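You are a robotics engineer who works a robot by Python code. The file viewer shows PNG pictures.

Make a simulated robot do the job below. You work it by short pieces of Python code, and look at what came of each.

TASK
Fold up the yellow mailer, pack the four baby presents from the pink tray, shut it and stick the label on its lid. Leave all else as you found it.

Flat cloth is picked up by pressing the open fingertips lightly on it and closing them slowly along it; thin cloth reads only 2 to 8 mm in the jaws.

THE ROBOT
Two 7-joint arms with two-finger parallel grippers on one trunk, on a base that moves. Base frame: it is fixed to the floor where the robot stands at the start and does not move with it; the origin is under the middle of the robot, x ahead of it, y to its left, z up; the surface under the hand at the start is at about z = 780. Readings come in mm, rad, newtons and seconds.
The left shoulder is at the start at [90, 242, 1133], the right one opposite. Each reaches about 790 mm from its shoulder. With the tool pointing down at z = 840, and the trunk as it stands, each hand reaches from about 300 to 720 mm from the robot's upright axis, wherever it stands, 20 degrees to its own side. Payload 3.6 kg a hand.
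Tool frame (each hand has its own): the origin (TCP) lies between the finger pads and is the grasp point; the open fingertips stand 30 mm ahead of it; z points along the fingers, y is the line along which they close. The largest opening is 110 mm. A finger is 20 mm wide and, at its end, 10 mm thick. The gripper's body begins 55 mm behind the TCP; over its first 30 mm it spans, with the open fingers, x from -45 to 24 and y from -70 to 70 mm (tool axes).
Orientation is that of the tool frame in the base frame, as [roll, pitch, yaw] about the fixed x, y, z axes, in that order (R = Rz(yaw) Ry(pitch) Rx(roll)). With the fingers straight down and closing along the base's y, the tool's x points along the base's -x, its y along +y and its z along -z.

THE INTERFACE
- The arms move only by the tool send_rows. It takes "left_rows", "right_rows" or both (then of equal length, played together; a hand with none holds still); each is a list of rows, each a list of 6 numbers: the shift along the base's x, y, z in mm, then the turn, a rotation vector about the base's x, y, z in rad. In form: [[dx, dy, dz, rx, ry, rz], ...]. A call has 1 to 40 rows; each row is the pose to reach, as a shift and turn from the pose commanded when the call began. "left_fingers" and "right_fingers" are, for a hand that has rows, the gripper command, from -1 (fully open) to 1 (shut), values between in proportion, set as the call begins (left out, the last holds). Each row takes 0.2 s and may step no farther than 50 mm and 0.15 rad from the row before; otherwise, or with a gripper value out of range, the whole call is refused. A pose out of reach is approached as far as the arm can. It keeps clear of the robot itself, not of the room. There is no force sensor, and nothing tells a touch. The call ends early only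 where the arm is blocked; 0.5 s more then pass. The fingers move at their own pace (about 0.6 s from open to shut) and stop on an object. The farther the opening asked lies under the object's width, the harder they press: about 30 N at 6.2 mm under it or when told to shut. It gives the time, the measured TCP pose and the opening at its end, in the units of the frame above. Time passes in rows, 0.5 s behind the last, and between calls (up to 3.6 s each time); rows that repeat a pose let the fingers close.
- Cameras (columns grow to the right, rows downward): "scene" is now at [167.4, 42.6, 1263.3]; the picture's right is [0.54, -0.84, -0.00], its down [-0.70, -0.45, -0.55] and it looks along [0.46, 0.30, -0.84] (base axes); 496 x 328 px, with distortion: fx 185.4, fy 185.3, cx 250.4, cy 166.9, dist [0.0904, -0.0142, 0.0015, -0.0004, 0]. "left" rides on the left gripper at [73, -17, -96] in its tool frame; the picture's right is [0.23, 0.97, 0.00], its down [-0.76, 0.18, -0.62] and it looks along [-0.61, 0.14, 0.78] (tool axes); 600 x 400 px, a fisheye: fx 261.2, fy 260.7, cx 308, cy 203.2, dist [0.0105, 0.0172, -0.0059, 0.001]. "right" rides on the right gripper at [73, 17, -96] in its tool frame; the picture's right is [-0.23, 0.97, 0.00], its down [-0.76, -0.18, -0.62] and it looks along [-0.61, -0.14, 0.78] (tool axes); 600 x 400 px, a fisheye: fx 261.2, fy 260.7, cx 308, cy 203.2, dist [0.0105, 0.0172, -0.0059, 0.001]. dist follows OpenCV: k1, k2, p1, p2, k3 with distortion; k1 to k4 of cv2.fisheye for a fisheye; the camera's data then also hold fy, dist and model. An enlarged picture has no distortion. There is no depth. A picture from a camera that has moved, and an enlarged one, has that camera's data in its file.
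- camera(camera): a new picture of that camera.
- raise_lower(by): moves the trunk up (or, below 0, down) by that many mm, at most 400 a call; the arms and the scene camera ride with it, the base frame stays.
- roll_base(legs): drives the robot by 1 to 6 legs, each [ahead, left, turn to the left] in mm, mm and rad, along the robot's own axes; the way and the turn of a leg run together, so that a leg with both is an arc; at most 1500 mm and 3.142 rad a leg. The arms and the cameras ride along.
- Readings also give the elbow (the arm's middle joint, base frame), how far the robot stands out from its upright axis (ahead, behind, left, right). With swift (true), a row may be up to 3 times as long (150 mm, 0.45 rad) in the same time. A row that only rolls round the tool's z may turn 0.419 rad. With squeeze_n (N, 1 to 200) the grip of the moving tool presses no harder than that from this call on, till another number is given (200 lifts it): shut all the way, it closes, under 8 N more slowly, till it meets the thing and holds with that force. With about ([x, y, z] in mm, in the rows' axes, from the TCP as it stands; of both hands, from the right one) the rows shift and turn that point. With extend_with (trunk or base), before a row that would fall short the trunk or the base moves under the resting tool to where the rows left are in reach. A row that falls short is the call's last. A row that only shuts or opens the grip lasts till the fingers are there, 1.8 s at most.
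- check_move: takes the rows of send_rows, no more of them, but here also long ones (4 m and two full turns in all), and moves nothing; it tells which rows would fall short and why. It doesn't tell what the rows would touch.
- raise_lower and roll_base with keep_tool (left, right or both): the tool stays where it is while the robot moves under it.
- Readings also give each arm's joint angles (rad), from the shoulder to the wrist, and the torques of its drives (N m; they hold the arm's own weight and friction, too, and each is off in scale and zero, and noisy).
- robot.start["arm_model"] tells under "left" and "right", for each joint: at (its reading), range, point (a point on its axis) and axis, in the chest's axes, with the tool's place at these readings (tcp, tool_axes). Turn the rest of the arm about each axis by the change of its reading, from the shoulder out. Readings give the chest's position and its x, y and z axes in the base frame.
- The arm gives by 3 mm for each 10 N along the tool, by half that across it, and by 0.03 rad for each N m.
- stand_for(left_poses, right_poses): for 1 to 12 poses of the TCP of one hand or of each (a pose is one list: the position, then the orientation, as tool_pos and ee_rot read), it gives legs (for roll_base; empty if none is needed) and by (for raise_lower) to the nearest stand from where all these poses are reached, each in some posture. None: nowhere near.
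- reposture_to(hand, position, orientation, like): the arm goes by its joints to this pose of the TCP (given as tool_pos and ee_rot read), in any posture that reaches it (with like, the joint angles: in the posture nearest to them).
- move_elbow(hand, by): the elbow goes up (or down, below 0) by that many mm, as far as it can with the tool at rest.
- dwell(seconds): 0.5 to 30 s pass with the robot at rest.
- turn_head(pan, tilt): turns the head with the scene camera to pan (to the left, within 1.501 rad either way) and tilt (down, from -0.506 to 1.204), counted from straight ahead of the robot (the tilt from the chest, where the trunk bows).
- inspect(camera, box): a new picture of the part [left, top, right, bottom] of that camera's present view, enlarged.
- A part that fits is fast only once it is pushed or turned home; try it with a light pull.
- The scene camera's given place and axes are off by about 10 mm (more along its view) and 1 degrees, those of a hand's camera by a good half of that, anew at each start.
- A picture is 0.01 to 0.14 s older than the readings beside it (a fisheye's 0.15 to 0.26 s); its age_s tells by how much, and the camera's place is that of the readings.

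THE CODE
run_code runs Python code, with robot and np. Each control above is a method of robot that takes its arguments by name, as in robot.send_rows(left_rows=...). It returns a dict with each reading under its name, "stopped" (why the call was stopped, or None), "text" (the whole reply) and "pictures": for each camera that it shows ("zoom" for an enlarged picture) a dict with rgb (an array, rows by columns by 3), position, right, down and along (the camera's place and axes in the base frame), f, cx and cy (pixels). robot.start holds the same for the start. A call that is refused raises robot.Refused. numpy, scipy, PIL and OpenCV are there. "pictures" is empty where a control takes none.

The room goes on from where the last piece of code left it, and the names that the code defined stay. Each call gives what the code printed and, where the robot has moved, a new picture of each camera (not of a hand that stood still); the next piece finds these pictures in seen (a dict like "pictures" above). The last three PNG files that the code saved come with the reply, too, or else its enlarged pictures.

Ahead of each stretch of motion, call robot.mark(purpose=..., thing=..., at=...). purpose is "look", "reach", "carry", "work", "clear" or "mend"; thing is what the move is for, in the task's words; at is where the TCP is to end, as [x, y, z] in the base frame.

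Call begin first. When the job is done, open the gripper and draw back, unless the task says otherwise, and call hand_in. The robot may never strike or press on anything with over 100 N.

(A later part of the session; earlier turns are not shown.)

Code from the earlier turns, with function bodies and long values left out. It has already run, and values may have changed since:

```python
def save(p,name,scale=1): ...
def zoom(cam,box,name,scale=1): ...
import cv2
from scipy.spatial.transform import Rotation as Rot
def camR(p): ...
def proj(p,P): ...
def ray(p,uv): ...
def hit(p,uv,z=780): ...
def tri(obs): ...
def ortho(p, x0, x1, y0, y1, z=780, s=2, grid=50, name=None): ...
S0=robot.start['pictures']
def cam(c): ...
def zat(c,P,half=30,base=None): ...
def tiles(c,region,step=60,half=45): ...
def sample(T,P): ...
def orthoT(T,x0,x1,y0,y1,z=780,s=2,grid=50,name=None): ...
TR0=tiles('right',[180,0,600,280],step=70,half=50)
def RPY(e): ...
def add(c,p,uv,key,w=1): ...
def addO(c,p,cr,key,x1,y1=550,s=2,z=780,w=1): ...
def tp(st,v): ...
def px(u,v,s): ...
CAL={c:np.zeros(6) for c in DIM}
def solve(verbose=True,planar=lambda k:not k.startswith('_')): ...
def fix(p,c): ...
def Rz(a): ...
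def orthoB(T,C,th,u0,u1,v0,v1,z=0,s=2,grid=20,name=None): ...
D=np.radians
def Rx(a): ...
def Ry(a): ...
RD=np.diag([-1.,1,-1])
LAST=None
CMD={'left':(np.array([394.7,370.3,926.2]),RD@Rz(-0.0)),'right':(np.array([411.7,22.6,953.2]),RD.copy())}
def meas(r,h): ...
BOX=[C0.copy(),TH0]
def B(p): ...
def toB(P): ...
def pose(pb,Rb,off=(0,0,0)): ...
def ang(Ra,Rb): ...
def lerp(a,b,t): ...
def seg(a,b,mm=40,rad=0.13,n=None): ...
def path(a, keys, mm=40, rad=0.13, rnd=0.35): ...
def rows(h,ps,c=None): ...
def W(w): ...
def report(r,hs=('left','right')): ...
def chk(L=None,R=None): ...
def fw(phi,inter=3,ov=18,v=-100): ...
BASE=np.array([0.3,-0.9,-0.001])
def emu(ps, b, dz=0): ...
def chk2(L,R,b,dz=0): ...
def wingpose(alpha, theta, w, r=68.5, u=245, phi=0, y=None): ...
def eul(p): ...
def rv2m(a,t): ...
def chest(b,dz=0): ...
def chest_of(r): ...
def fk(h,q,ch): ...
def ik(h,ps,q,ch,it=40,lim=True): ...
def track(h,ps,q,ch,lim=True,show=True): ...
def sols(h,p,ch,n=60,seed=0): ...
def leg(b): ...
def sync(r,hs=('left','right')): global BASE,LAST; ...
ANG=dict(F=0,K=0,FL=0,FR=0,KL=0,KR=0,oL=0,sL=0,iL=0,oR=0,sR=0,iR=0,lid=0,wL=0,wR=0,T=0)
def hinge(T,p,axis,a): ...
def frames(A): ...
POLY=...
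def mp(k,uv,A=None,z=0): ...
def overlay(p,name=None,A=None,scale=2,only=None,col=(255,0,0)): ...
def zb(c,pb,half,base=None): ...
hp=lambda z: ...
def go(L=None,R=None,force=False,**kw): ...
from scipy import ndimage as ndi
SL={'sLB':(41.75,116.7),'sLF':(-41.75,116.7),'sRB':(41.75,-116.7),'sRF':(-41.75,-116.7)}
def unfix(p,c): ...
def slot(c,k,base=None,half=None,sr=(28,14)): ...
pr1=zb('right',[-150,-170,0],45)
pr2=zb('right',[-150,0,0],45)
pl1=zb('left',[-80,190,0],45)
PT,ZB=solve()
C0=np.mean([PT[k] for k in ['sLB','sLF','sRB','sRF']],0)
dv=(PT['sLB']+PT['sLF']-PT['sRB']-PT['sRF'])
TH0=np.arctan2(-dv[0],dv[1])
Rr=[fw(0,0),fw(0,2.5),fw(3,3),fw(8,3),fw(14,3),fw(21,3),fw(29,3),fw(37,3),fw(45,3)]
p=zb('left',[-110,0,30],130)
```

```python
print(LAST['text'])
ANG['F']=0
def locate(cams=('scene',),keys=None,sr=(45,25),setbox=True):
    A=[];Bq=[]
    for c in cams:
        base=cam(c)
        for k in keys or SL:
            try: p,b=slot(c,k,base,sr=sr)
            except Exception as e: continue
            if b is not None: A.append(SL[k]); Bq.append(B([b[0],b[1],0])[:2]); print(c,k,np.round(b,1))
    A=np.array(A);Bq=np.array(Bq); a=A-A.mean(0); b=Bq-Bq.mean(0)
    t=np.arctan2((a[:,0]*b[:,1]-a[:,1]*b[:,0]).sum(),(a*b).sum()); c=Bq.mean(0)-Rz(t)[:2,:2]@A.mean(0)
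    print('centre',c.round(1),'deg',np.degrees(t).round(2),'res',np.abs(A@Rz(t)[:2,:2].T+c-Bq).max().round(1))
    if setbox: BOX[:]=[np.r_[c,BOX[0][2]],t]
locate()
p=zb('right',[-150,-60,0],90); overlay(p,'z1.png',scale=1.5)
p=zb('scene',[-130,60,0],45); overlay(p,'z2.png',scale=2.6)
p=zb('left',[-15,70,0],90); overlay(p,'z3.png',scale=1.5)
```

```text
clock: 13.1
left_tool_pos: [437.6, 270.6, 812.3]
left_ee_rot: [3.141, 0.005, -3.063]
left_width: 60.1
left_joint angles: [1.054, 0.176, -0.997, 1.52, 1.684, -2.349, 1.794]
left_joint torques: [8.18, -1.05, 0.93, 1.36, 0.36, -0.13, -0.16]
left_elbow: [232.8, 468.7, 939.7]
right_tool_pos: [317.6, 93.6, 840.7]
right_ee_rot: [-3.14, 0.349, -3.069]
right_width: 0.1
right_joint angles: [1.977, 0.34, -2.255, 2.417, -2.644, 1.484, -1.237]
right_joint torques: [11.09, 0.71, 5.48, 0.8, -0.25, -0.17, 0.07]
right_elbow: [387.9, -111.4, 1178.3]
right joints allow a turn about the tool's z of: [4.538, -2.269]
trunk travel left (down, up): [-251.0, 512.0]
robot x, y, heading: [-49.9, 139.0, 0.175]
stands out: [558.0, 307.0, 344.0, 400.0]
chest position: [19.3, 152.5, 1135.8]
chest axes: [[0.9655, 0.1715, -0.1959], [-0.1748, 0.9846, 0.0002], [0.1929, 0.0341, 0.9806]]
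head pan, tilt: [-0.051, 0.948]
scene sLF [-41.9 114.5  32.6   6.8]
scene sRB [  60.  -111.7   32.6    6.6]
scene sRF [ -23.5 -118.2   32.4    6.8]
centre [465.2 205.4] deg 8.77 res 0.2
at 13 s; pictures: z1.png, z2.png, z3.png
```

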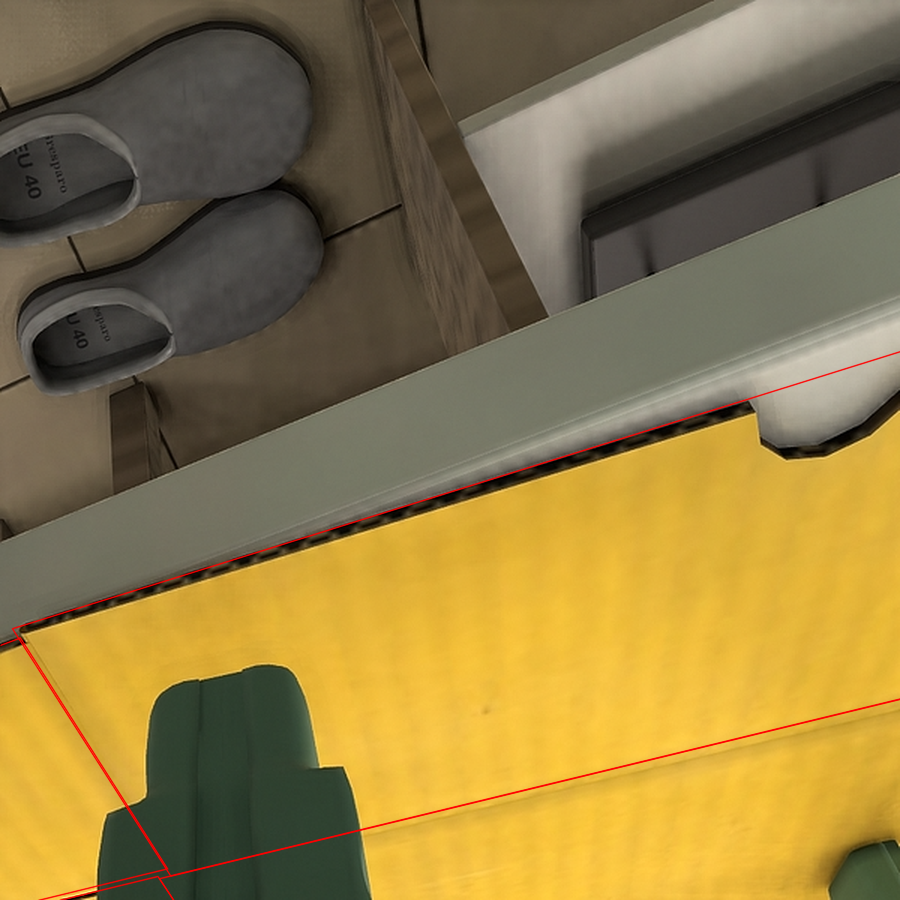

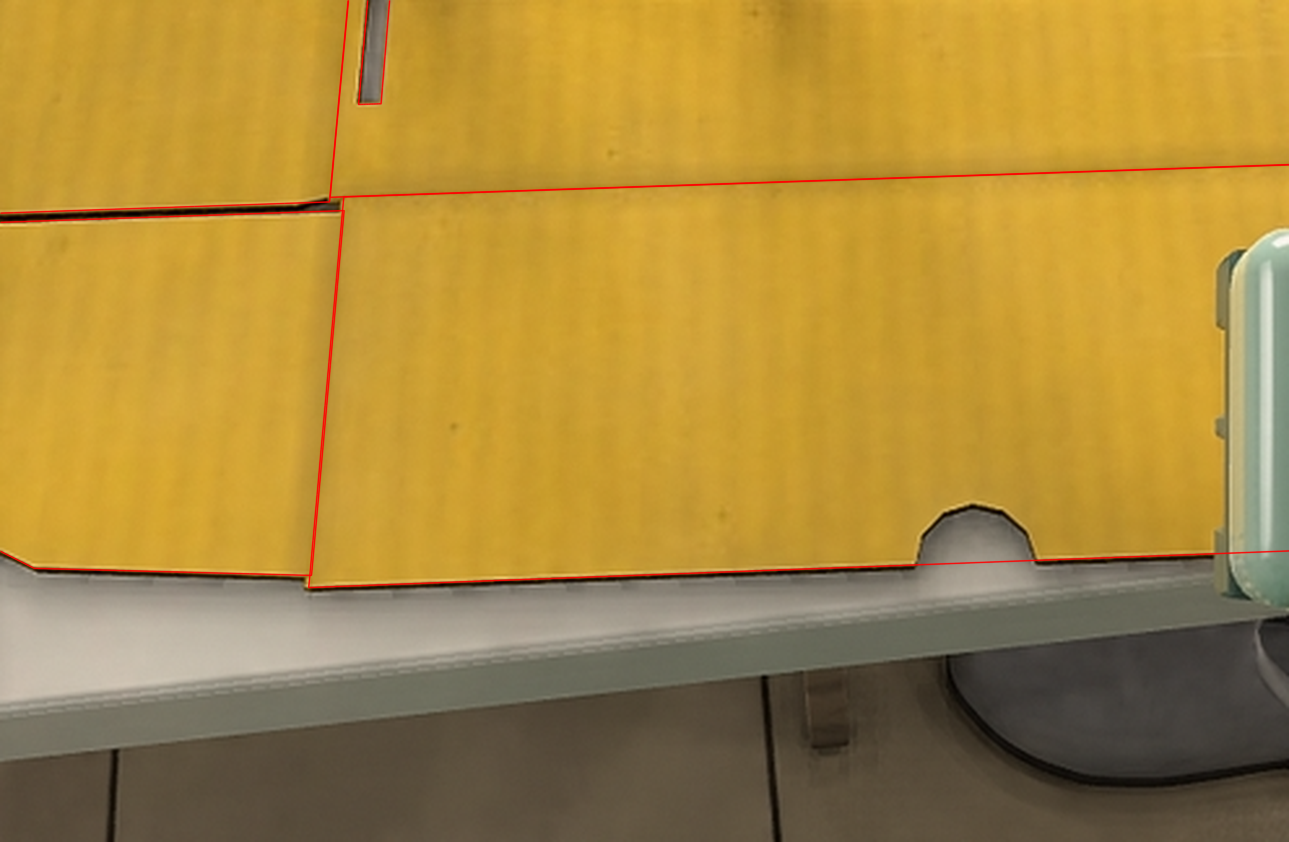

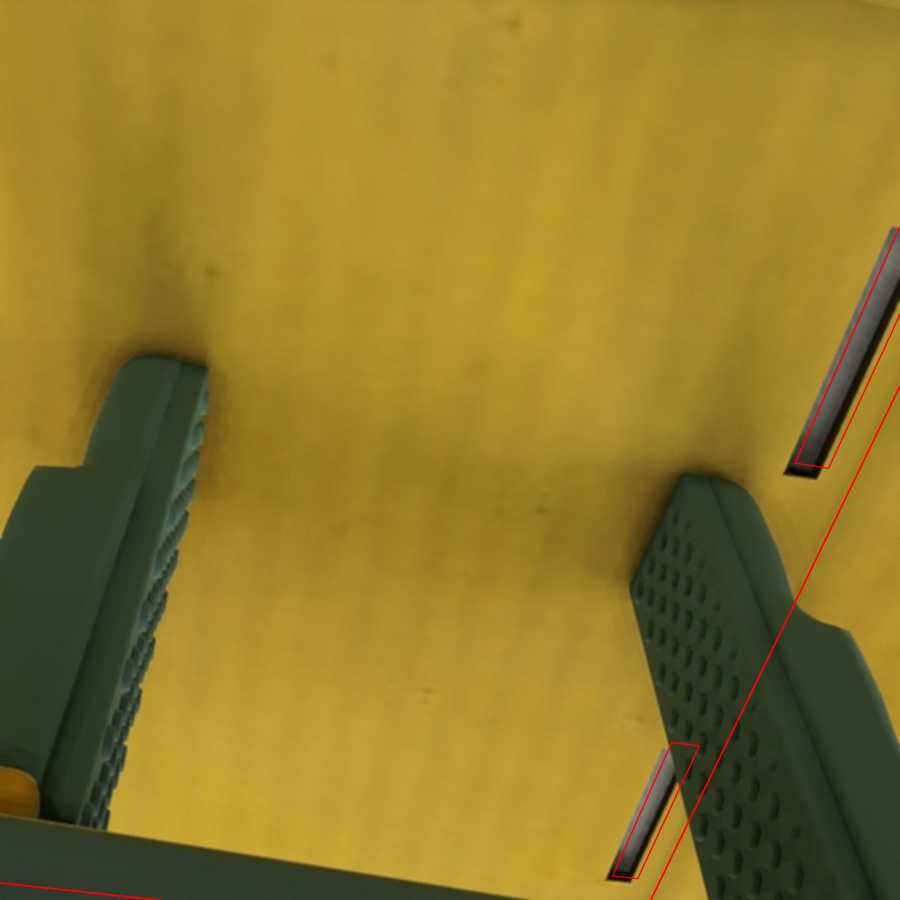

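```python
p=zb('scene',[-60,-120,0],110); save(p,'z1.png',2.6); ptab=p
def fwp(phi,back=0,v=-80,beta=45,rt=48):
    ph=D(phi); b=D(beta); e=np.array([-np.cos(ph),0,np.sin(ph)]); vv=np.array([0,1.,0])
    z=-np.cos(b)*e+np.sin(b)*vv; x=np.sin(b)*e+np.cos(b)*vv; Rb=np.stack([x,np.cross(z,x),z],1)
    return pose(np.array([-79,v,-1])+rt*e-back*z,Rb,(0,0,30))
B_now=[BOX[0].copy(),BOX[1]]
BOX[0]=B([-43,0,0])
keys=[fwp(45,60),fwp(25,60),fwp(25),fwp(45),fwp(70),fwp(90),fwp(125)]
track('right',keys,LAST['right_joint angles'],chest_of(LAST))
chk(None,keys)
BOX[:]=B_now
```

```text
0 [-0.16  1.27 -0.5   2.49 -2.84  0.33 -0.69] err 0.065 elbow [ 119. -374. 1025.] wrist [ 228. -121.  937.]
1 [-0.6   0.93 -0.26  2.43 -2.84  0.08 -1.21] err 0.0 elbow [   8. -345.  978.] wrist [ 167. -122.  885.]
2 [-0.3   0.79 -0.47  2.33 -2.84  0.26 -1.33] err 0.0 elbow [  32. -306.  918.] wrist [198. -74. 867.]
3 [-0.1   0.86 -0.47  2.44 -2.71  0.73 -1.23] err 0.0 elbow [  83. -312.  919.] wrist [238. -68. 925.]
4 [ 0.28  0.87 -0.53  2.36 -2.4   1.19 -1.15] err 0.0 elbow [ 163. -300.  922.] wrist [312. -57. 972.]
5 [ 0.53  0.8  -0.59  2.15 -2.18  1.47 -1.14] err 0.0 elbow [ 213. -274.  923.] wrist [381. -46. 984.]
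6 [ 0.82  0.63 -0.75  1.61 -1.94  1.88 -1.22] err 0.0 elbow [ 278. -218.  931.] wrist [496. -28. 947.]
right hand would fall short: row 1, 2, 3, 4 (row 1: joint 4 at its end (1 is at the shoulder); short by 55.0 mm and 1.222 rad; another posture of the arm reaches the last pose; with extend_with the robot looks for a place from which the rows are in reach)
at 13 s; pictures: scene, z1.png
```

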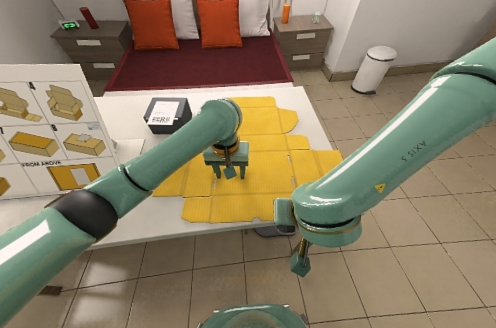

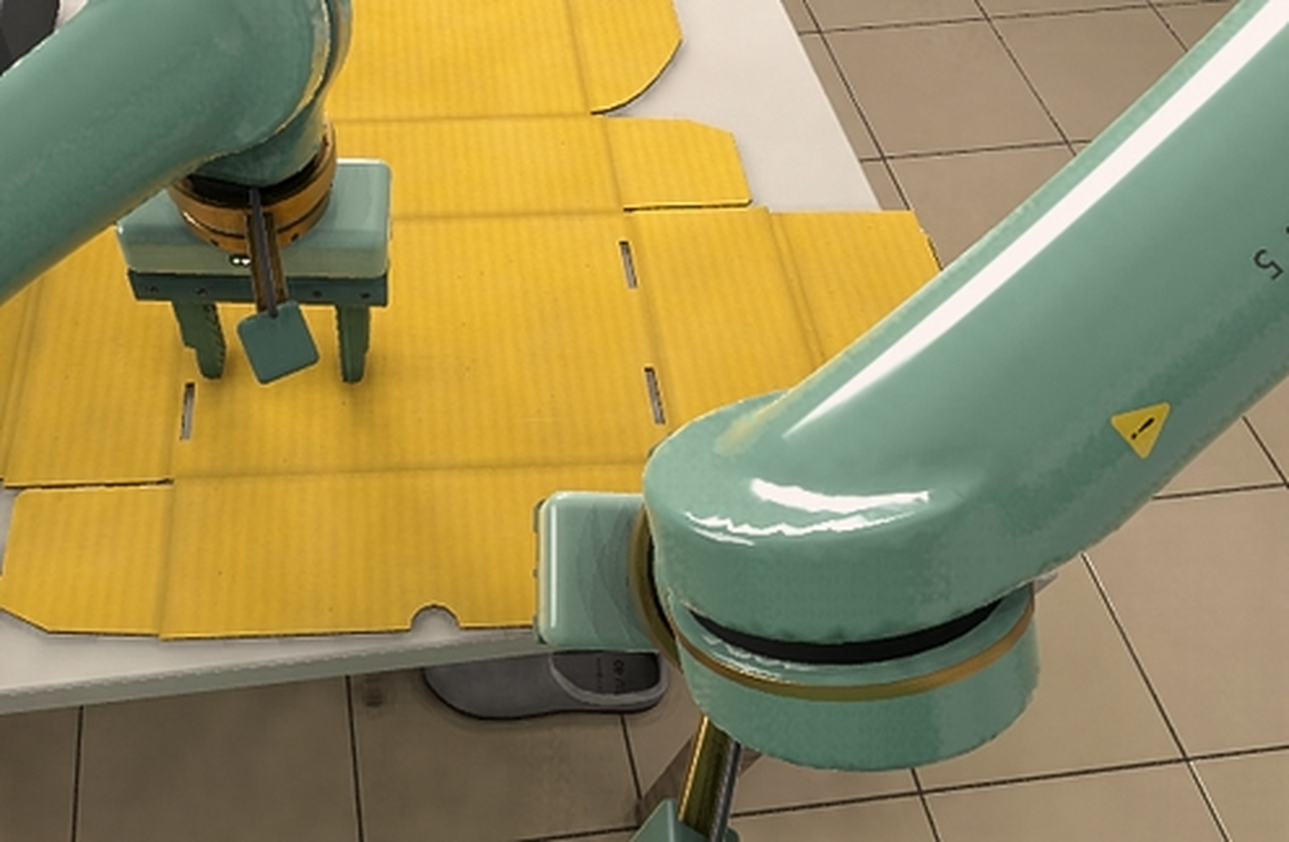

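```python
ZT=BOX[0][2]-2
def fromO(c,p,cr,x1,y1=550,s=2,z=None):
    P=np.array([x1-cr[1]/s,y1-cr[0]/s,780]); uv=proj(p,P); return hit(fix(p,c),uv,ZT if z is None else z)[0]
tc=fromO('right',TR0[0],(1282,677),700); t1=fromO('right',TR0[0],(1092,722),700); t2=fromO('right',TR0[0],(1140,87),700)
t3=hit(ptab,[px(0,684,2.6)],ZT)[0]; t4=hit(ptab,[px(756,0,2.6)],ZT)[0]
print(tc,t1,t2,t3,t4)
TT=np.arctan2(t3[1]-tc[1],t3[0]-tc[0])-np.pi/2; print(np.degrees(TT),np.degrees(np.arctan2(t4[1]-tc[1],t4[0]-tc[0])))
def toT(P): return (np.array(P,float)-tc)@Rz(TT)
print('box in table',toT(BOX[0]),[toT(B([-157,v,0])).round() for v in(-120,-80,0,120)])
S=fix(cam('scene'),'scene'); 
print('slipper',hit(ptab,[px(430,680,2.6),px(550,716,2.6),px(665,690,2.6)],0))
S0f=fix(S0['scene'],'scene'); print('leg foot',hit(S0f,[(287,268)],0),toT(hit(S0f,[(287,268)],0)[0]))
S0r=fix(S0['right'],'right')
B_now=[BOX[0].copy(),BOX[1]]; BOX[0]=B([-43,0,0])
for beta in (45,60):
  for b,dz in [(BASE,0),(BASE,120),((-130,120,0.175),0),((-110,60,0.175),0),((-110,200,0.175),0)]:
    keys=[fwp(45,60,beta=beta),fwp(25,60,beta=beta)]+[fwp(a,beta=beta) for a in (25,45,70,90,125)]
    print(beta,b,dz,chk2(None,keys,b,dz)[:170])
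BOX[:]=B_now
```

```text
[369.24822971 -95.06563728 779.65939391] [347.81316063  -1.42352382 779.65939391] [661.78637201 -27.80893174 779.65939391] [265.97015884 364.71958677 779.65939391] [761.72132422  10.3820572  779.65939391]
12.659790659942882 15.038791018688608
box in table [159.51392826 272.1622209    2.        ] [array([ -5., 163.,   2.]), array([ -3., 203.,   2.]), array([  3., 283.,   2.]), array([ 11., 403.,   2.])]
slipper [[528.74535735 188.0378528    0.        ]
 [504.56572969  51.64717292   0.        ]
 [548.00521319 -76.02341671   0.        ]]
leg foot [[382.25774952 -67.06631276   0.        ]] [  18.82961494   24.4674351  -779.65939391]
45 [-49.9   139.      0.175] 0 right hand would fall short: row 1, 2, 3, 4 (row 1: joint 4 at its end (1 is at the shoulder); short by 55.0 mm and 1.222 rad; another posture of the arm reaches the last
45 [-49.9   139.      0.175] 120 right hand would fall short: row 1, 2, 3, 4, 5 (row 1: joint 5 at its end (1 is at the shoulder); short by 94.0 mm and 1.204 rad; another posture of the arm reaches the l
45 (-130, 120, 0.175) 0 every row is in reach
45 (-110, 60, 0.175) 0 every row is in reach
45 (-110, 200, 0.175) 0 right hand would fall short: row 1 (row 1: joint 4 at its end (1 is at the shoulder); short by 88.0 mm and 1.082 rad; another posture of the arm reaches the last pose; wi
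60 [-49.9   139.      0.175] 0 every row is in reach
60 [-49.9   139.      0.175] 120 every row is in reach
60 (-130, 120, 0.175) 0 every row is in reach
60 (-110, 60, 0.175) 0 every row is in reach
60 (-110, 200, 0.175) 0 every row is in reach
at 13 s; pictures: scene
```

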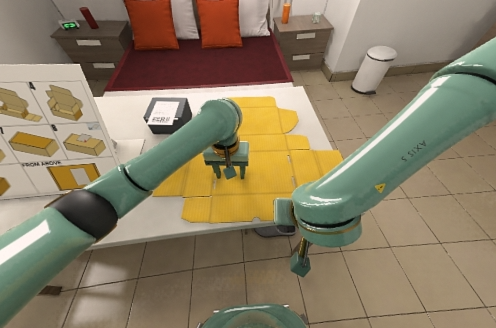

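```python
from matplotlib.path import Path as MPath
def gboxes(h,w):
    s=1 if h=='right' else -1; a=w/2; G={}
    for n,g in(('+',1),('-',-1)):
        yy=lambda p,q:tuple(sorted((g*p,g*q)))
        G['tip'+n]=((-10,10),yy(a,a+10),(10,31)); G['fin'+n]=((-10,10),yy(a,a+15),(-45,10)); G['car'+n]=((-14,14),yy(a,a+19),(-56,-45))
    G['body']=((-45,24),(-70,70),(-85,-55)); G['house']=((-42,28),(-66,66),(-112,-85)); G['wrist']=((-45,45),(-45,45),(-240,-112))
    G['cam']=((58,112),(s*19-24,s*19+24),(-132,-82)); G['brk']=((30,80),(s*12-12,s*12+12),(-150,-110))
    return G
def _pts(pl,st=5):
    pl=np.array(pl,float); X,Y=np.meshgrid(np.arange(pl[:,0].min(),pl[:,0].max(),st),np.arange(pl[:,1].min(),pl[:,1].max(),st))
    g=np.c_[X.ravel(),Y.ravel()]; inside=np.array([cv2.pointPolygonTest(pl.astype(np.float32),(float(a),float(b)),False)>=0 for a,b in g])
    e=np.concatenate([np.linspace(pl[i],pl[(i+1)%len(pl)],int(np.linalg.norm(pl[i]-pl[(i+1)%len(pl)])/2.5)+2) for i in range(len(pl))])
    q=np.r_[g[inside],e]; return np.c_[q,-np.ones(len(q))]
PPT={k:_pts(v) for k,v in POLY.items()}
def sdbox(P,b):
    c=np.array([(a+b_)/2 for a,b_ in b]); e=np.array([(b_-a)/2 for a,b_ in b]); q=np.abs(P-c)-e
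    return np.linalg.norm(np.maximum(q,0),axis=1)+np.minimum(q.max(1),0)
def bpts(b,st=8):
    g=np.meshgrid(*[np.linspace(a,c,max(2,int((c-a)/st)+1)) for a,c in b]); return np.stack([x.ravel() for x in g],1)
EXTRA={}
def clear(h,ps,w,A=None,thr=8,other=None,skip=()):
    F=frames(A or ANG); out=[]; G=gboxes(h,w)
    items={k:(PPT[k]@F[k][1].T+F[k][0])@Rz(BOX[1]).T+BOX[0] for k in PPT}; items.update(EXTRA)
    if other: items['hand']=np.concatenate([bpts(b,12) for b in gboxes('left' if h=='right' else 'right',other[1]).values()])@other[0][1].T+other[0][0]
    for k,P in items.items():
        if k in skip: continue
        Q=(P-ps[0])@ps[1]
        d,n=min((sdbox(Q,b).min(),n) for n,b in G.items())
        d-=1 if k in PPT else 0
        if d<(thr if k!='hand' else 3*thr): out.append((k,n,round(float(d),1)))
    d,n=min((sdbox(toT(bpts(b)@ps[1].T+ps[0]),((0,620),(0,1400),(-30,0))).min(),n) for n,b in G.items())
    if d<thr: out.append(('table',n,round(float(d),1)))
    return out
def clearp(h,ps,w,A=None,**k):
    for i,p in enumerate(ps):
        o=clear(h,p,w[i] if hasattr(w,'__len__') else w,A[i] if isinstance(A,list) else A,**k)
        if o: print(i,o)
_fwp=fwp
fwp=lambda phi,back=0:_fwp(phi,back,v=-100,beta=60,rt=60)
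B_now=[BOX[0].copy(),BOX[1]]; BOX[0]=B([-32,0,0])
Rr=path(CMD['right'],[fwp(50,60)],mm=35); print(len(Rr)); clearp('right',Rr,85)
R2=path(Rr[-1],[fwp(25,55),fwp(25)],mm=25); print(len(R2)); clearp('right',R2,85)
R3=[fwp(a) for a in range(32,126,7)]
clearp('right',R3,2,[dict(ANG,F=a) for a in range(32,126,7)],other=((CMD['left'][0]+BOX[0]-B_now[0],CMD['left'][1]),60),skip=('F',))
chk(None,Rr+R2+R3)
BOX[:]=B_now
```

```text
Traceback (most recent call last):
  File "code28", line 2, in <module>
    from matplotlib.path import Path as MPath
ModuleNotFoundError: No module named 'matplotlib'
at 13 s; pictures: none, as the robot has not moved
```

```python
def gboxes(h,w):
    s=1 if h=='right' else -1; a=w/2; G={}
    for n,g in(('+',1),('-',-1)):
        yy=lambda p,q:tuple(sorted((g*p,g*q)))
        G['tip'+n]=((-10,10),yy(a,a+10),(10,31)); G['fin'+n]=((-10,10),yy(a,a+15),(-45,10)); G['car'+n]=((-14,14),yy(a,a+19),(-56,-45))
    G['body']=((-45,24),(-70,70),(-85,-55)); G['house']=((-42,28),(-66,66),(-112,-85)); G['wrist']=((-45,45),(-45,45),(-240,-112))
    G['cam']=((58,112),(s*19-24,s*19+24),(-132,-82)); G['brk']=((30,80),(s*12-12,s*12+12),(-150,-110))
    return G
def _pts(pl,st=5):
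    pl=np.array(pl,float); X,Y=np.meshgrid(np.arange(pl[:,0].min(),pl[:,0].max(),st),np.arange(pl[:,1].min(),pl[:,1].max(),st))
    g=np.c_[X.ravel(),Y.ravel()]; inside=np.array([cv2.pointPolygonTest(pl.astype(np.float32),(float(a),float(b)),False)>=0 for a,b in g])
    e=np.concatenate([np.linspace(pl[i],pl[(i+1)%len(pl)],int(np.linalg.norm(pl[i]-pl[(i+1)%len(pl)])/2.5)+2) for i in range(len(pl))])
    q=np.r_[g[inside],e]; return np.c_[q,-np.ones(len(q))]
PPT={k:_pts(v) for k,v in POLY.items()}
def sdbox(P,b):
    c=np.array([(a+b_)/2 for a,b_ in b]); e=np.array([(b_-a)/2 for a,b_ in b]); q=np.abs(P-c)-e
    return np.linalg.norm(np.maximum(q,0),axis=1)+np.minimum(q.max(1),0)
def bpts(b,st=8):
    g=np.meshgrid(*[np.linspace(a,c,max(2,int((c-a)/st)+1)) for a,c in b]); return np.stack([x.ravel() for x in g],1)
EXTRA={}
def clear(h,ps,w,A=None,thr=8,other=None,skip=()):
    F=frames(A or ANG); out=[]; G=gboxes(h,w)
    items={k:(PPT[k]@F[k][1].T+F[k][0])@Rz(BOX[1]).T+BOX[0] for k in PPT}; items.update(EXTRA)
    if other: items['hand']=np.concatenate([bpts(b,12) for b in gboxes('left' if h=='right' else 'right',other[1]).values()])@other[0][1].T+other[0][0]
    for k,P in items.items():
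        if k in skip: continue
        Q=(P-ps[0])@ps[1]
        d,n=min((sdbox(Q,b).min(),n) for n,b in G.items())
        d-=1 if k in PPT else 0
        if d<(thr if k!='hand' else 3*thr): out.append((k,n,round(float(d),1)))
    d,n=min((sdbox(toT(bpts(b)@ps[1].T+ps[0]),((0,620),(0,1400),(-30,0))).min(),n) for n,b in G.items())
    if d<thr: out.append(('table',n,round(float(d),1)))
    return out
def clearp(h,ps,w,A=None,**k):
    for i,p in enumerate(ps):
        o=clear(h,p,w[i] if hasattr(w,'__len__') else w,A[i] if isinstance(A,list) else A,**k)
        if o: print(i,o)
_fwp=fwp
fwp=lambda phi,back=0:_fwp(phi,back,v=-100,beta=60,rt=60)
B_now=[BOX[0].copy(),BOX[1]]; BOX[0]=B([-32,0,0])
Rr=path(CMD['right'],[fwp(50,60)],mm=35); print(len(Rr)); clearp('right',Rr,85)
R2=path(Rr[-1],[fwp(25,55),fwp(25)],mm=25); print(len(R2)); clearp('right',R2,85)
R3=[fwp(a) for a in range(32,126,7)]; print('fold')
clearp('right',R3,2,[dict(ANG,F=a) for a in range(32,126,7)],other=((CMD['left'][0]+BOX[0]-B_now[0],CMD['left'][1]),60))
chk(None,Rr+R2+R3)
BOX[:]=B_now
```

```text
13
6
fold
0 [('F', 'fin+', -0.0), ('FR', 'fin+', -0.0)]
1 [('F', 'tip+', -0.0), ('FR', 'fin+', -0.0)]
2 [('F', 'fin-', -0.0), ('FR', 'fin-', -0.0)]
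3 [('F', 'tip-', -0.0), ('FR', 'fin-', -0.0)]
4 [('F', 'tip-', -0.0), ('FR', 'fin-', -0.0)]
5 [('F', 'fin+', -0.0), ('FR', 'fin+', -0.0)]
6 [('F', 'fin+', -0.0), ('FR', 'fin+', -0.0)]
7 [('F', 'tip+', -0.0), ('FR', 'fin-', -0.0)]
8 [('F', 'tip-', -0.0), ('FR', 'fin-', -0.0)]
9 [('F', 'fin+', -0.0), ('FR', 'tip+', -0.0)]
10 [('F', 'tip-', -0.0), ('FR', 'fin-', -0.0)]
11 [('F', 'tip+', -0.0), ('FR', 'fin-', -0.0)]
12 [('F', 'fin+', -0.0), ('FR', 'fin+', -0.0)]
13 [('F', 'tip-', -0.0), ('FR', 'fin-', -0.0)]
every row is in reach
at 13 s; pictures: scene
```

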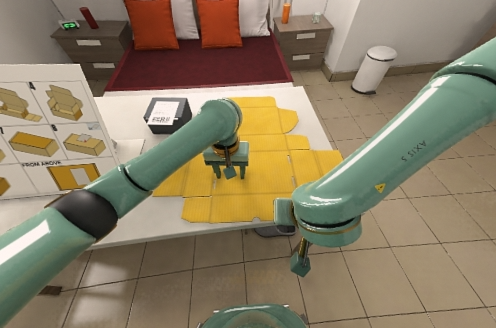

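```python
dl=Rz(BOX[1])@np.array([-33.,0,0])
Lp=[CMD['left']]*3+seg(CMD['left'],(CMD['left'][0]+dl,CMD['left'][1]),n=6)
robot.mark(purpose='mend',thing='yellow mailer: slide its front wall over the table edge',at=list(Lp[-1][0]))
r=go(Lp,Rr,rw=85)
BOX[0]=B([-32,0,0]); locate()
print([toT(B([-157,v,0])).round() for v in(-120,-100,0,120)])
p=zb('scene',[-90,-20,0],90); overlay(p,'z1.png',scale=2.6)
```

```text
left tcpB [-49.2  70.7  31.7] errB [2.9 0.1 5.8] rot [-0.003 -0.007  0.001] w 60.1 q [ 1.02  0.22 -1.04  1.66  1.74 -2.4   1.92] elb [222. 482. 933.]
right tcpB [-178.5 -175.5   79. ] errB [ 0.   2.5 -0.4] rot [ 0.001 -0.005  0.004] w 84.8 q [ 0.55  1.5  -1.18  2.31 -0.22  0.26 -3.02] elb [ 160. -382. 1087.]
scene sLF [-31.9 117.2  32.6   5. ]
scene sRB [  55.9 -114.7   32.6    4.8]
scene sRF [ -27.8 -116.1   32.8    5.2]
centre [445.2 203.6] deg 9.8 res 0.1
[array([-23., 163.,   2.]), array([-22., 183.,   2.]), array([-17., 283.,   2.]), array([-11., 402.,   2.])]
at 16 s; pictures: scene, right, left, z1.png
```

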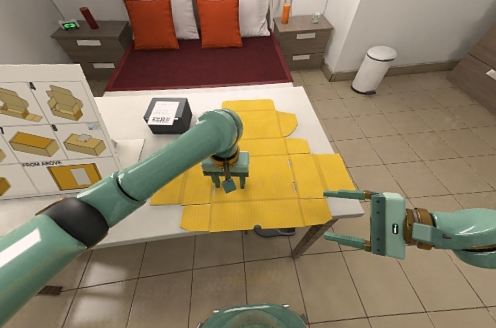

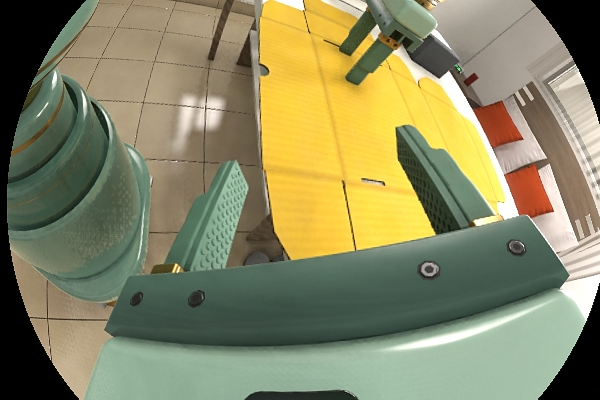

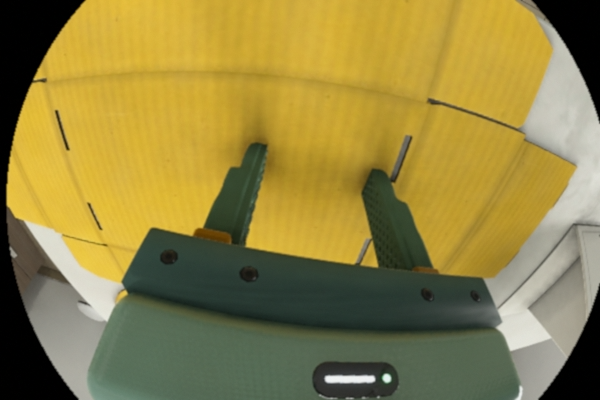

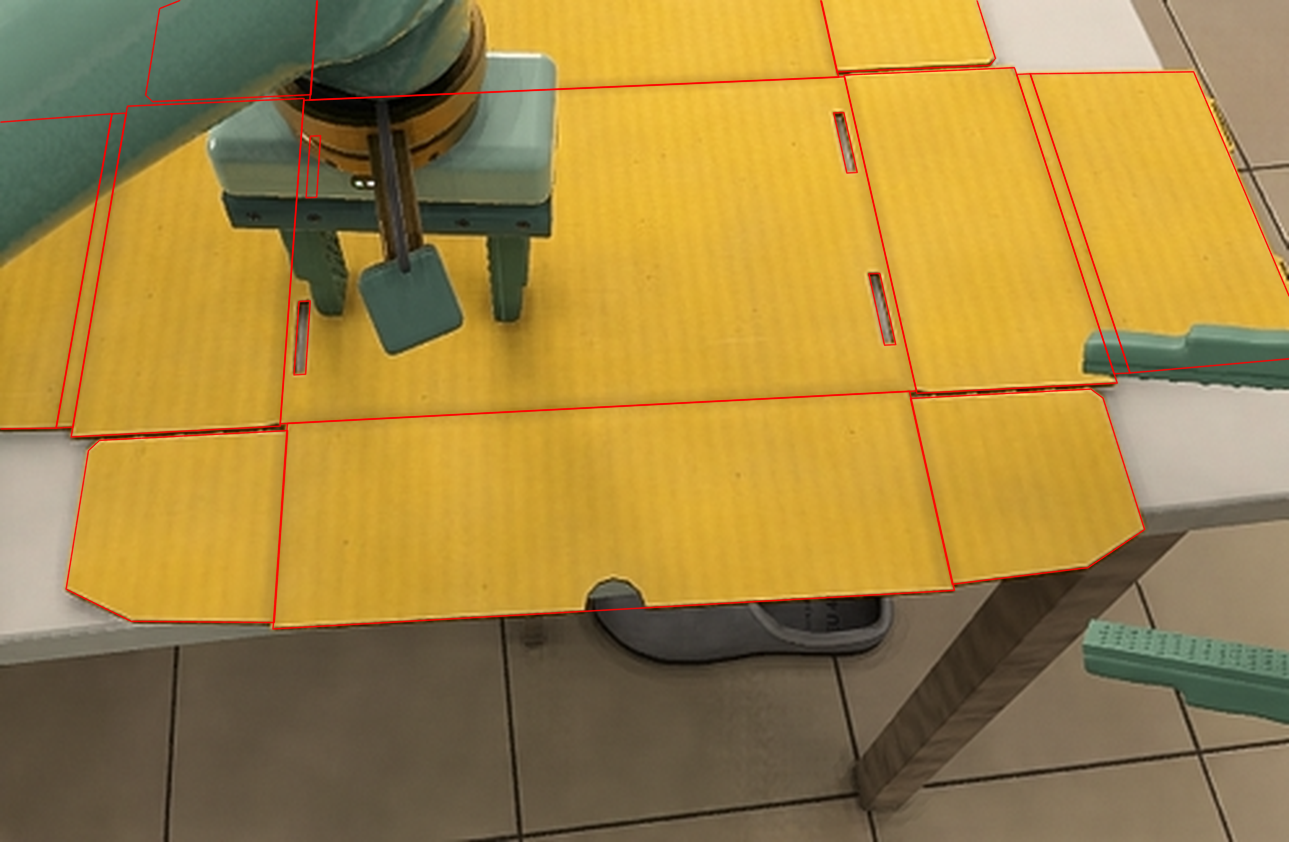

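```python
fwp=lambda phi,back=0:_fwp(phi,back,v=-100,beta=60,rt=61)
hp=lambda z,u=-12,v=25:pose([u,v,z],RD,(0,0,30))
up=(CMD['left'][0]+[0,0,16],CMD['left'][1])
Lp=path(CMD['left'],[up,hp(12),hp(2)],mm=14)+seg(hp(2),hp(-5.5),n=2)
R2=path(CMD['right'],[fwp(32,55),fwp(32)],mm=18); print(len(Lp),len(R2)); clearp('right',R2,100)
clearp('right',[fwp(32)]*5,[100,90,80,70,60],skip=('F','FR'))
R3=[fwp(a) for a in range(39,126,7)]; print('fold')
clearp('right',R3,2,[dict(ANG,F=a) for a in range(39,126,7)],other=(hp(0),110),skip=('F','FR'))
chk(Lp,R2+R3)
```

```text
8 6
4 [('F', 'tip-', 7.8)]
5 [('F', 'tip-', 7.8)]
3 [('table', 'tip-', 6.9)]
4 [('table', 'tip-', 5.3)]
fold
every row is in reach
at 16 s; pictures: scene
```

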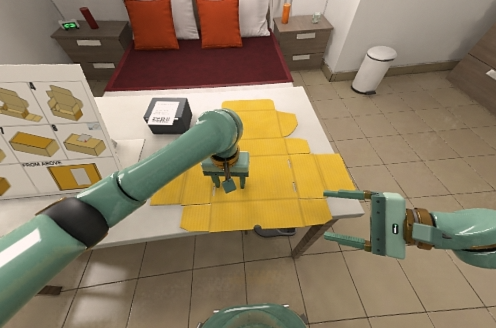

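```python
robot.mark(purpose='reach',thing='yellow mailer: front wall',at=list(fwp(32)[0]))
r=go(Lp,R2,lw=110,rw=100)
locate()
p=zb('right',[-130,-100,0],150); overlay(p,'z1.png',scale=1.5)
```

```text
left tcpB [-12.   25.6  30.8] errB [-0.   0.6  6.3] rot [ 0.001 -0.003  0.002] w 110.1 q [ 1.06  0.08 -1.04  1.47  1.67 -2.35  1.96] elb [239. 436. 943.]
right tcpB [-144.4 -123.4   39.7] errB [-1.   2.6  0.5] rot [0.001 0.001 0.003] w 99.6 q [-0.02  1.05 -0.57  2.19 -1.12  0.31 -2.66] elb [ 116. -342.  963.]
scene sLB [ 41.4 118.9  32.    4. ]
scene sLF [-42.1 119.4  32.6   4.8]
scene sRB [  40.6 -114.6   32.8    4.6]
scene sRF [ -43.1 -114.1   32.8    4.6]
centre [444.  205.9] deg 9.58 res 0.1
at 19 s; pictures: scene, right, left, z1.png
```

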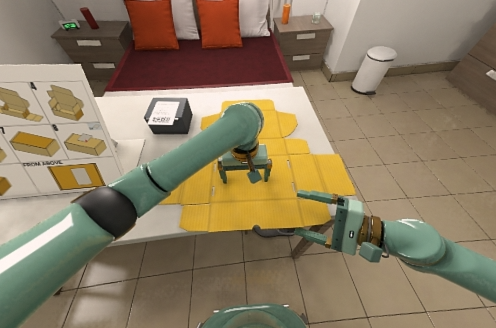

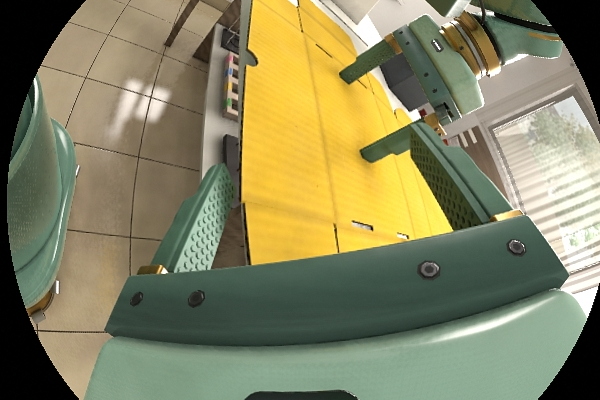

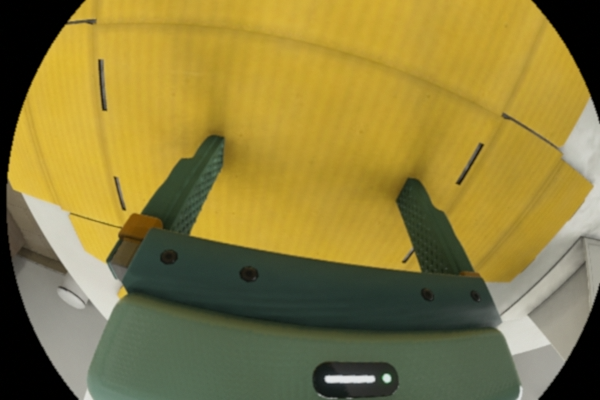

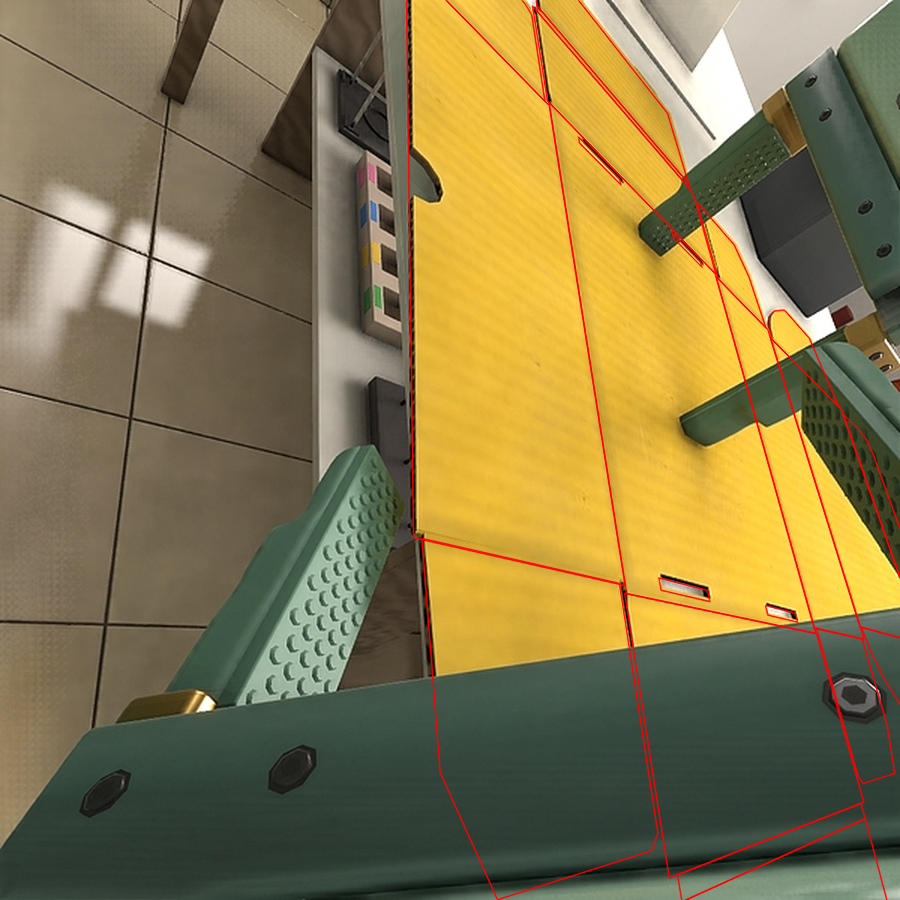

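```python
robot.mark(purpose='work',thing='yellow mailer: fold the front wall up',at=list(fwp(110)[0]))
g=fwp(32); g=(g[0]+Rz(BOX[1])@np.array([0.7,-2,0]),g[1])
r=go(None,[g]*4,rw=0)
print(r['right_joint torques'],r['left_joint torques']); report(r)
ANG['F']=32
p=zb('right',[-130,-100,20],150); overlay(p,'z1.png',scale=1.5)
p=zb('scene',[-90,-20,0],90); overlay(p,'z2.png',scale=2.6)
```

```text
right tcpB [-144.7 -126.    40.2] errB [-1.9  1.9  1. ] rot [-0.005 -0.005  0.006] w 3.0 q [-0.02  1.05 -0.58  2.19 -1.12  0.3  -2.66] elb [ 114. -340.  964.]
[3.83, 6.61, 4.46, 4.72, 0.52, -0.34, 0.4] [5.77, -2.29, 0.36, 1.39, 0.43, 0.48, -0.25]
left tcpB [-9.5 21.7 32. ] errB [ 1.8 -0.8  7.5] rot [ 0.001 -0.004  0.005] w 110.0 q [ 1.06  0.07 -1.04  1.47  1.66 -2.35  1.96] elb [241. 437. 942.]
right tcpB [-144.7 -126.    40.2] errB [-1.9  1.9  1. ] rot [-0.005 -0.005  0.006] w 3.0 q [-0.02  1.05 -0.58  2.19 -1.12  0.3  -2.66] elb [ 114. -340.  964.]
at 20 s; pictures: scene, right, z1.png, z2.png
```

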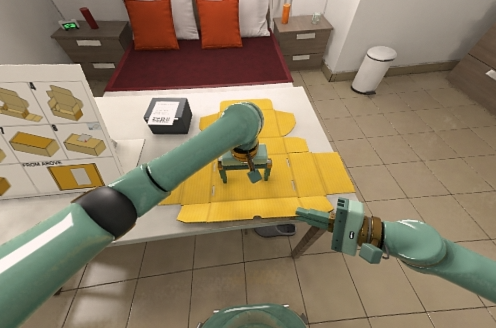

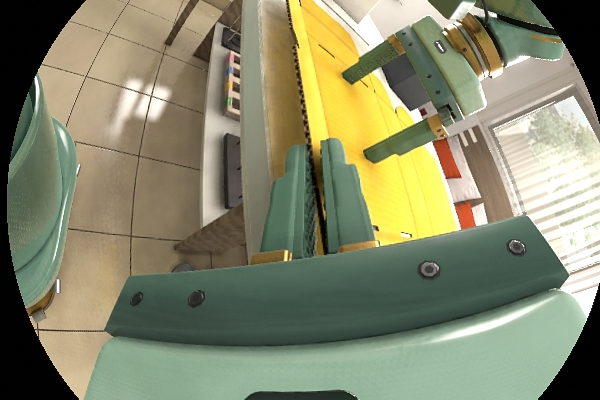

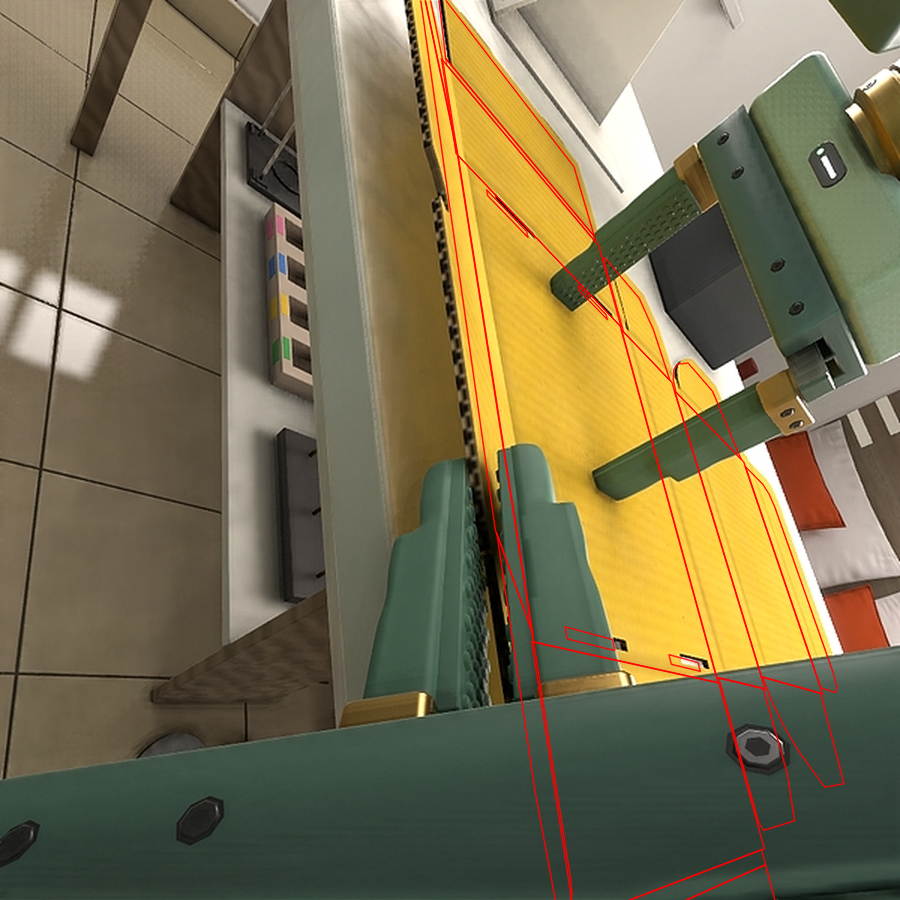

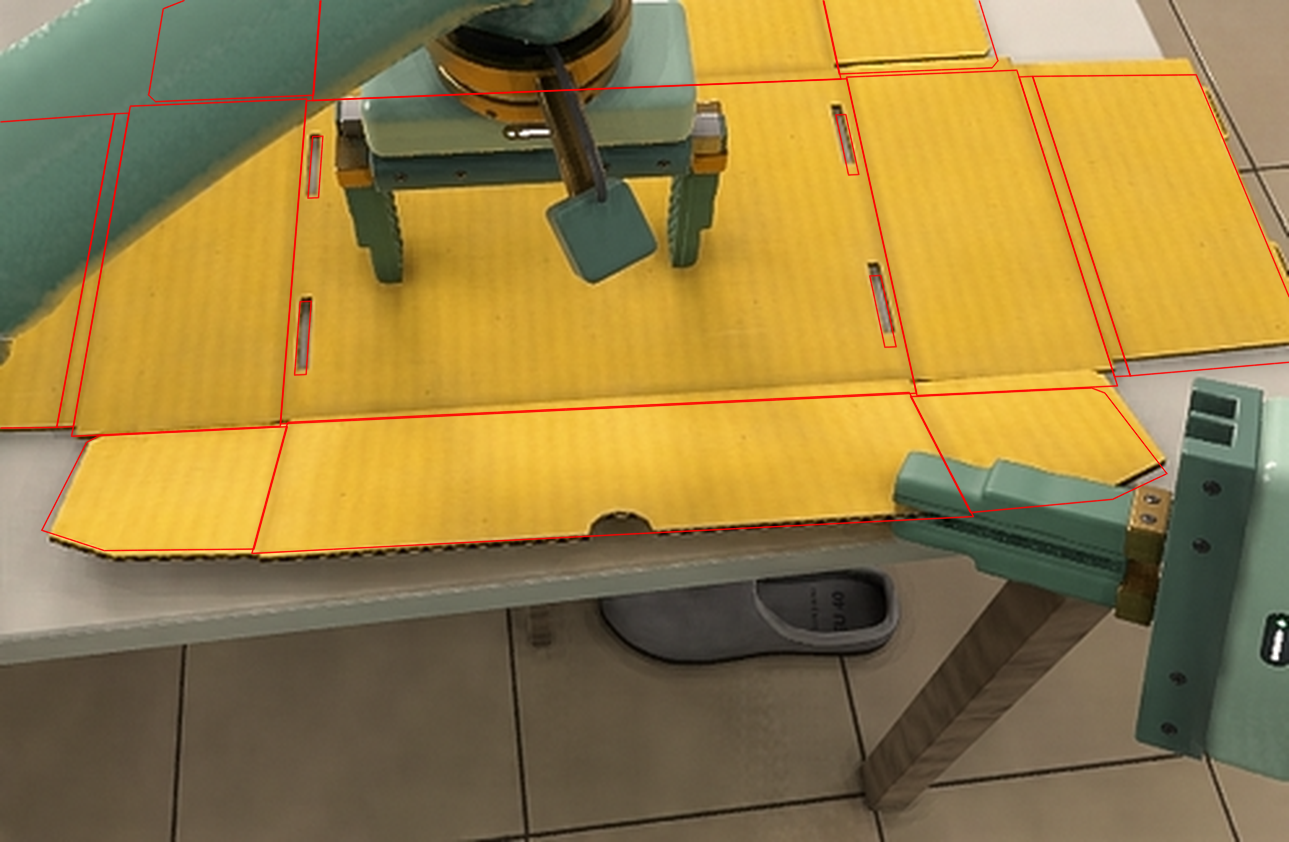

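```python
def slots3d(cams=('scene','left','right'),keys=None,sr=(45,25)):
    O={}
    for c in cams:
        base=cam(c)
        for k in keys or SL:
            try: p,b=slot(c,k,base,sr=sr)
            except Exception as e: continue
            if b is not None: O.setdefault(k,[]).append((p,proj(p,B([b[0],b[1],0]))[0])); print(c,k,np.round(b,1))
    for k,o in O.items():
        if len(o)>1: X,e=tri(o); print(k,toB(X).round(1),np.round(e,1))
slots3d()
p=zb('scene',[-70,-190,0],45); overlay(p,'z1.png',scale=2.6)
p=zb('left',[-70,-120,10],60); overlay(p,'z2.png',scale=1.5)
p=zb('right',[-130,-105,30],50); overlay(p,'z3.png',scale=1.5)
```

```text
scene sLB [ 43.1 117.3  32.4   4.8]
scene sLF [-40.4 116.   32.8   5. ]
scene sRB [  47.5 -116.2   32.6    4.8]
scene sRF [ -36.2 -117.5   32.8    5. ]
left sLF [-40.3 115.7  32.8   5. ]
left sRB [  48.  -117.1   33.     4.8]
left sRF [ -36.5 -118.1   32.8    4.8]
right sLF [-34.1 122.   33.6   5.2]
right sRB [  55.4 -114.6   34.2    5.4]
sLF [-40.4 114.8   1.9] [1.3 0.7 1.6]
sRB [  46.2 -115.8    2.4] [0.4 0.7 1.1]
sRF [ -36.8 -117.2    1. ] [0. 0.]
at 20 s; pictures: z1.png, z2.png, z3.png
```

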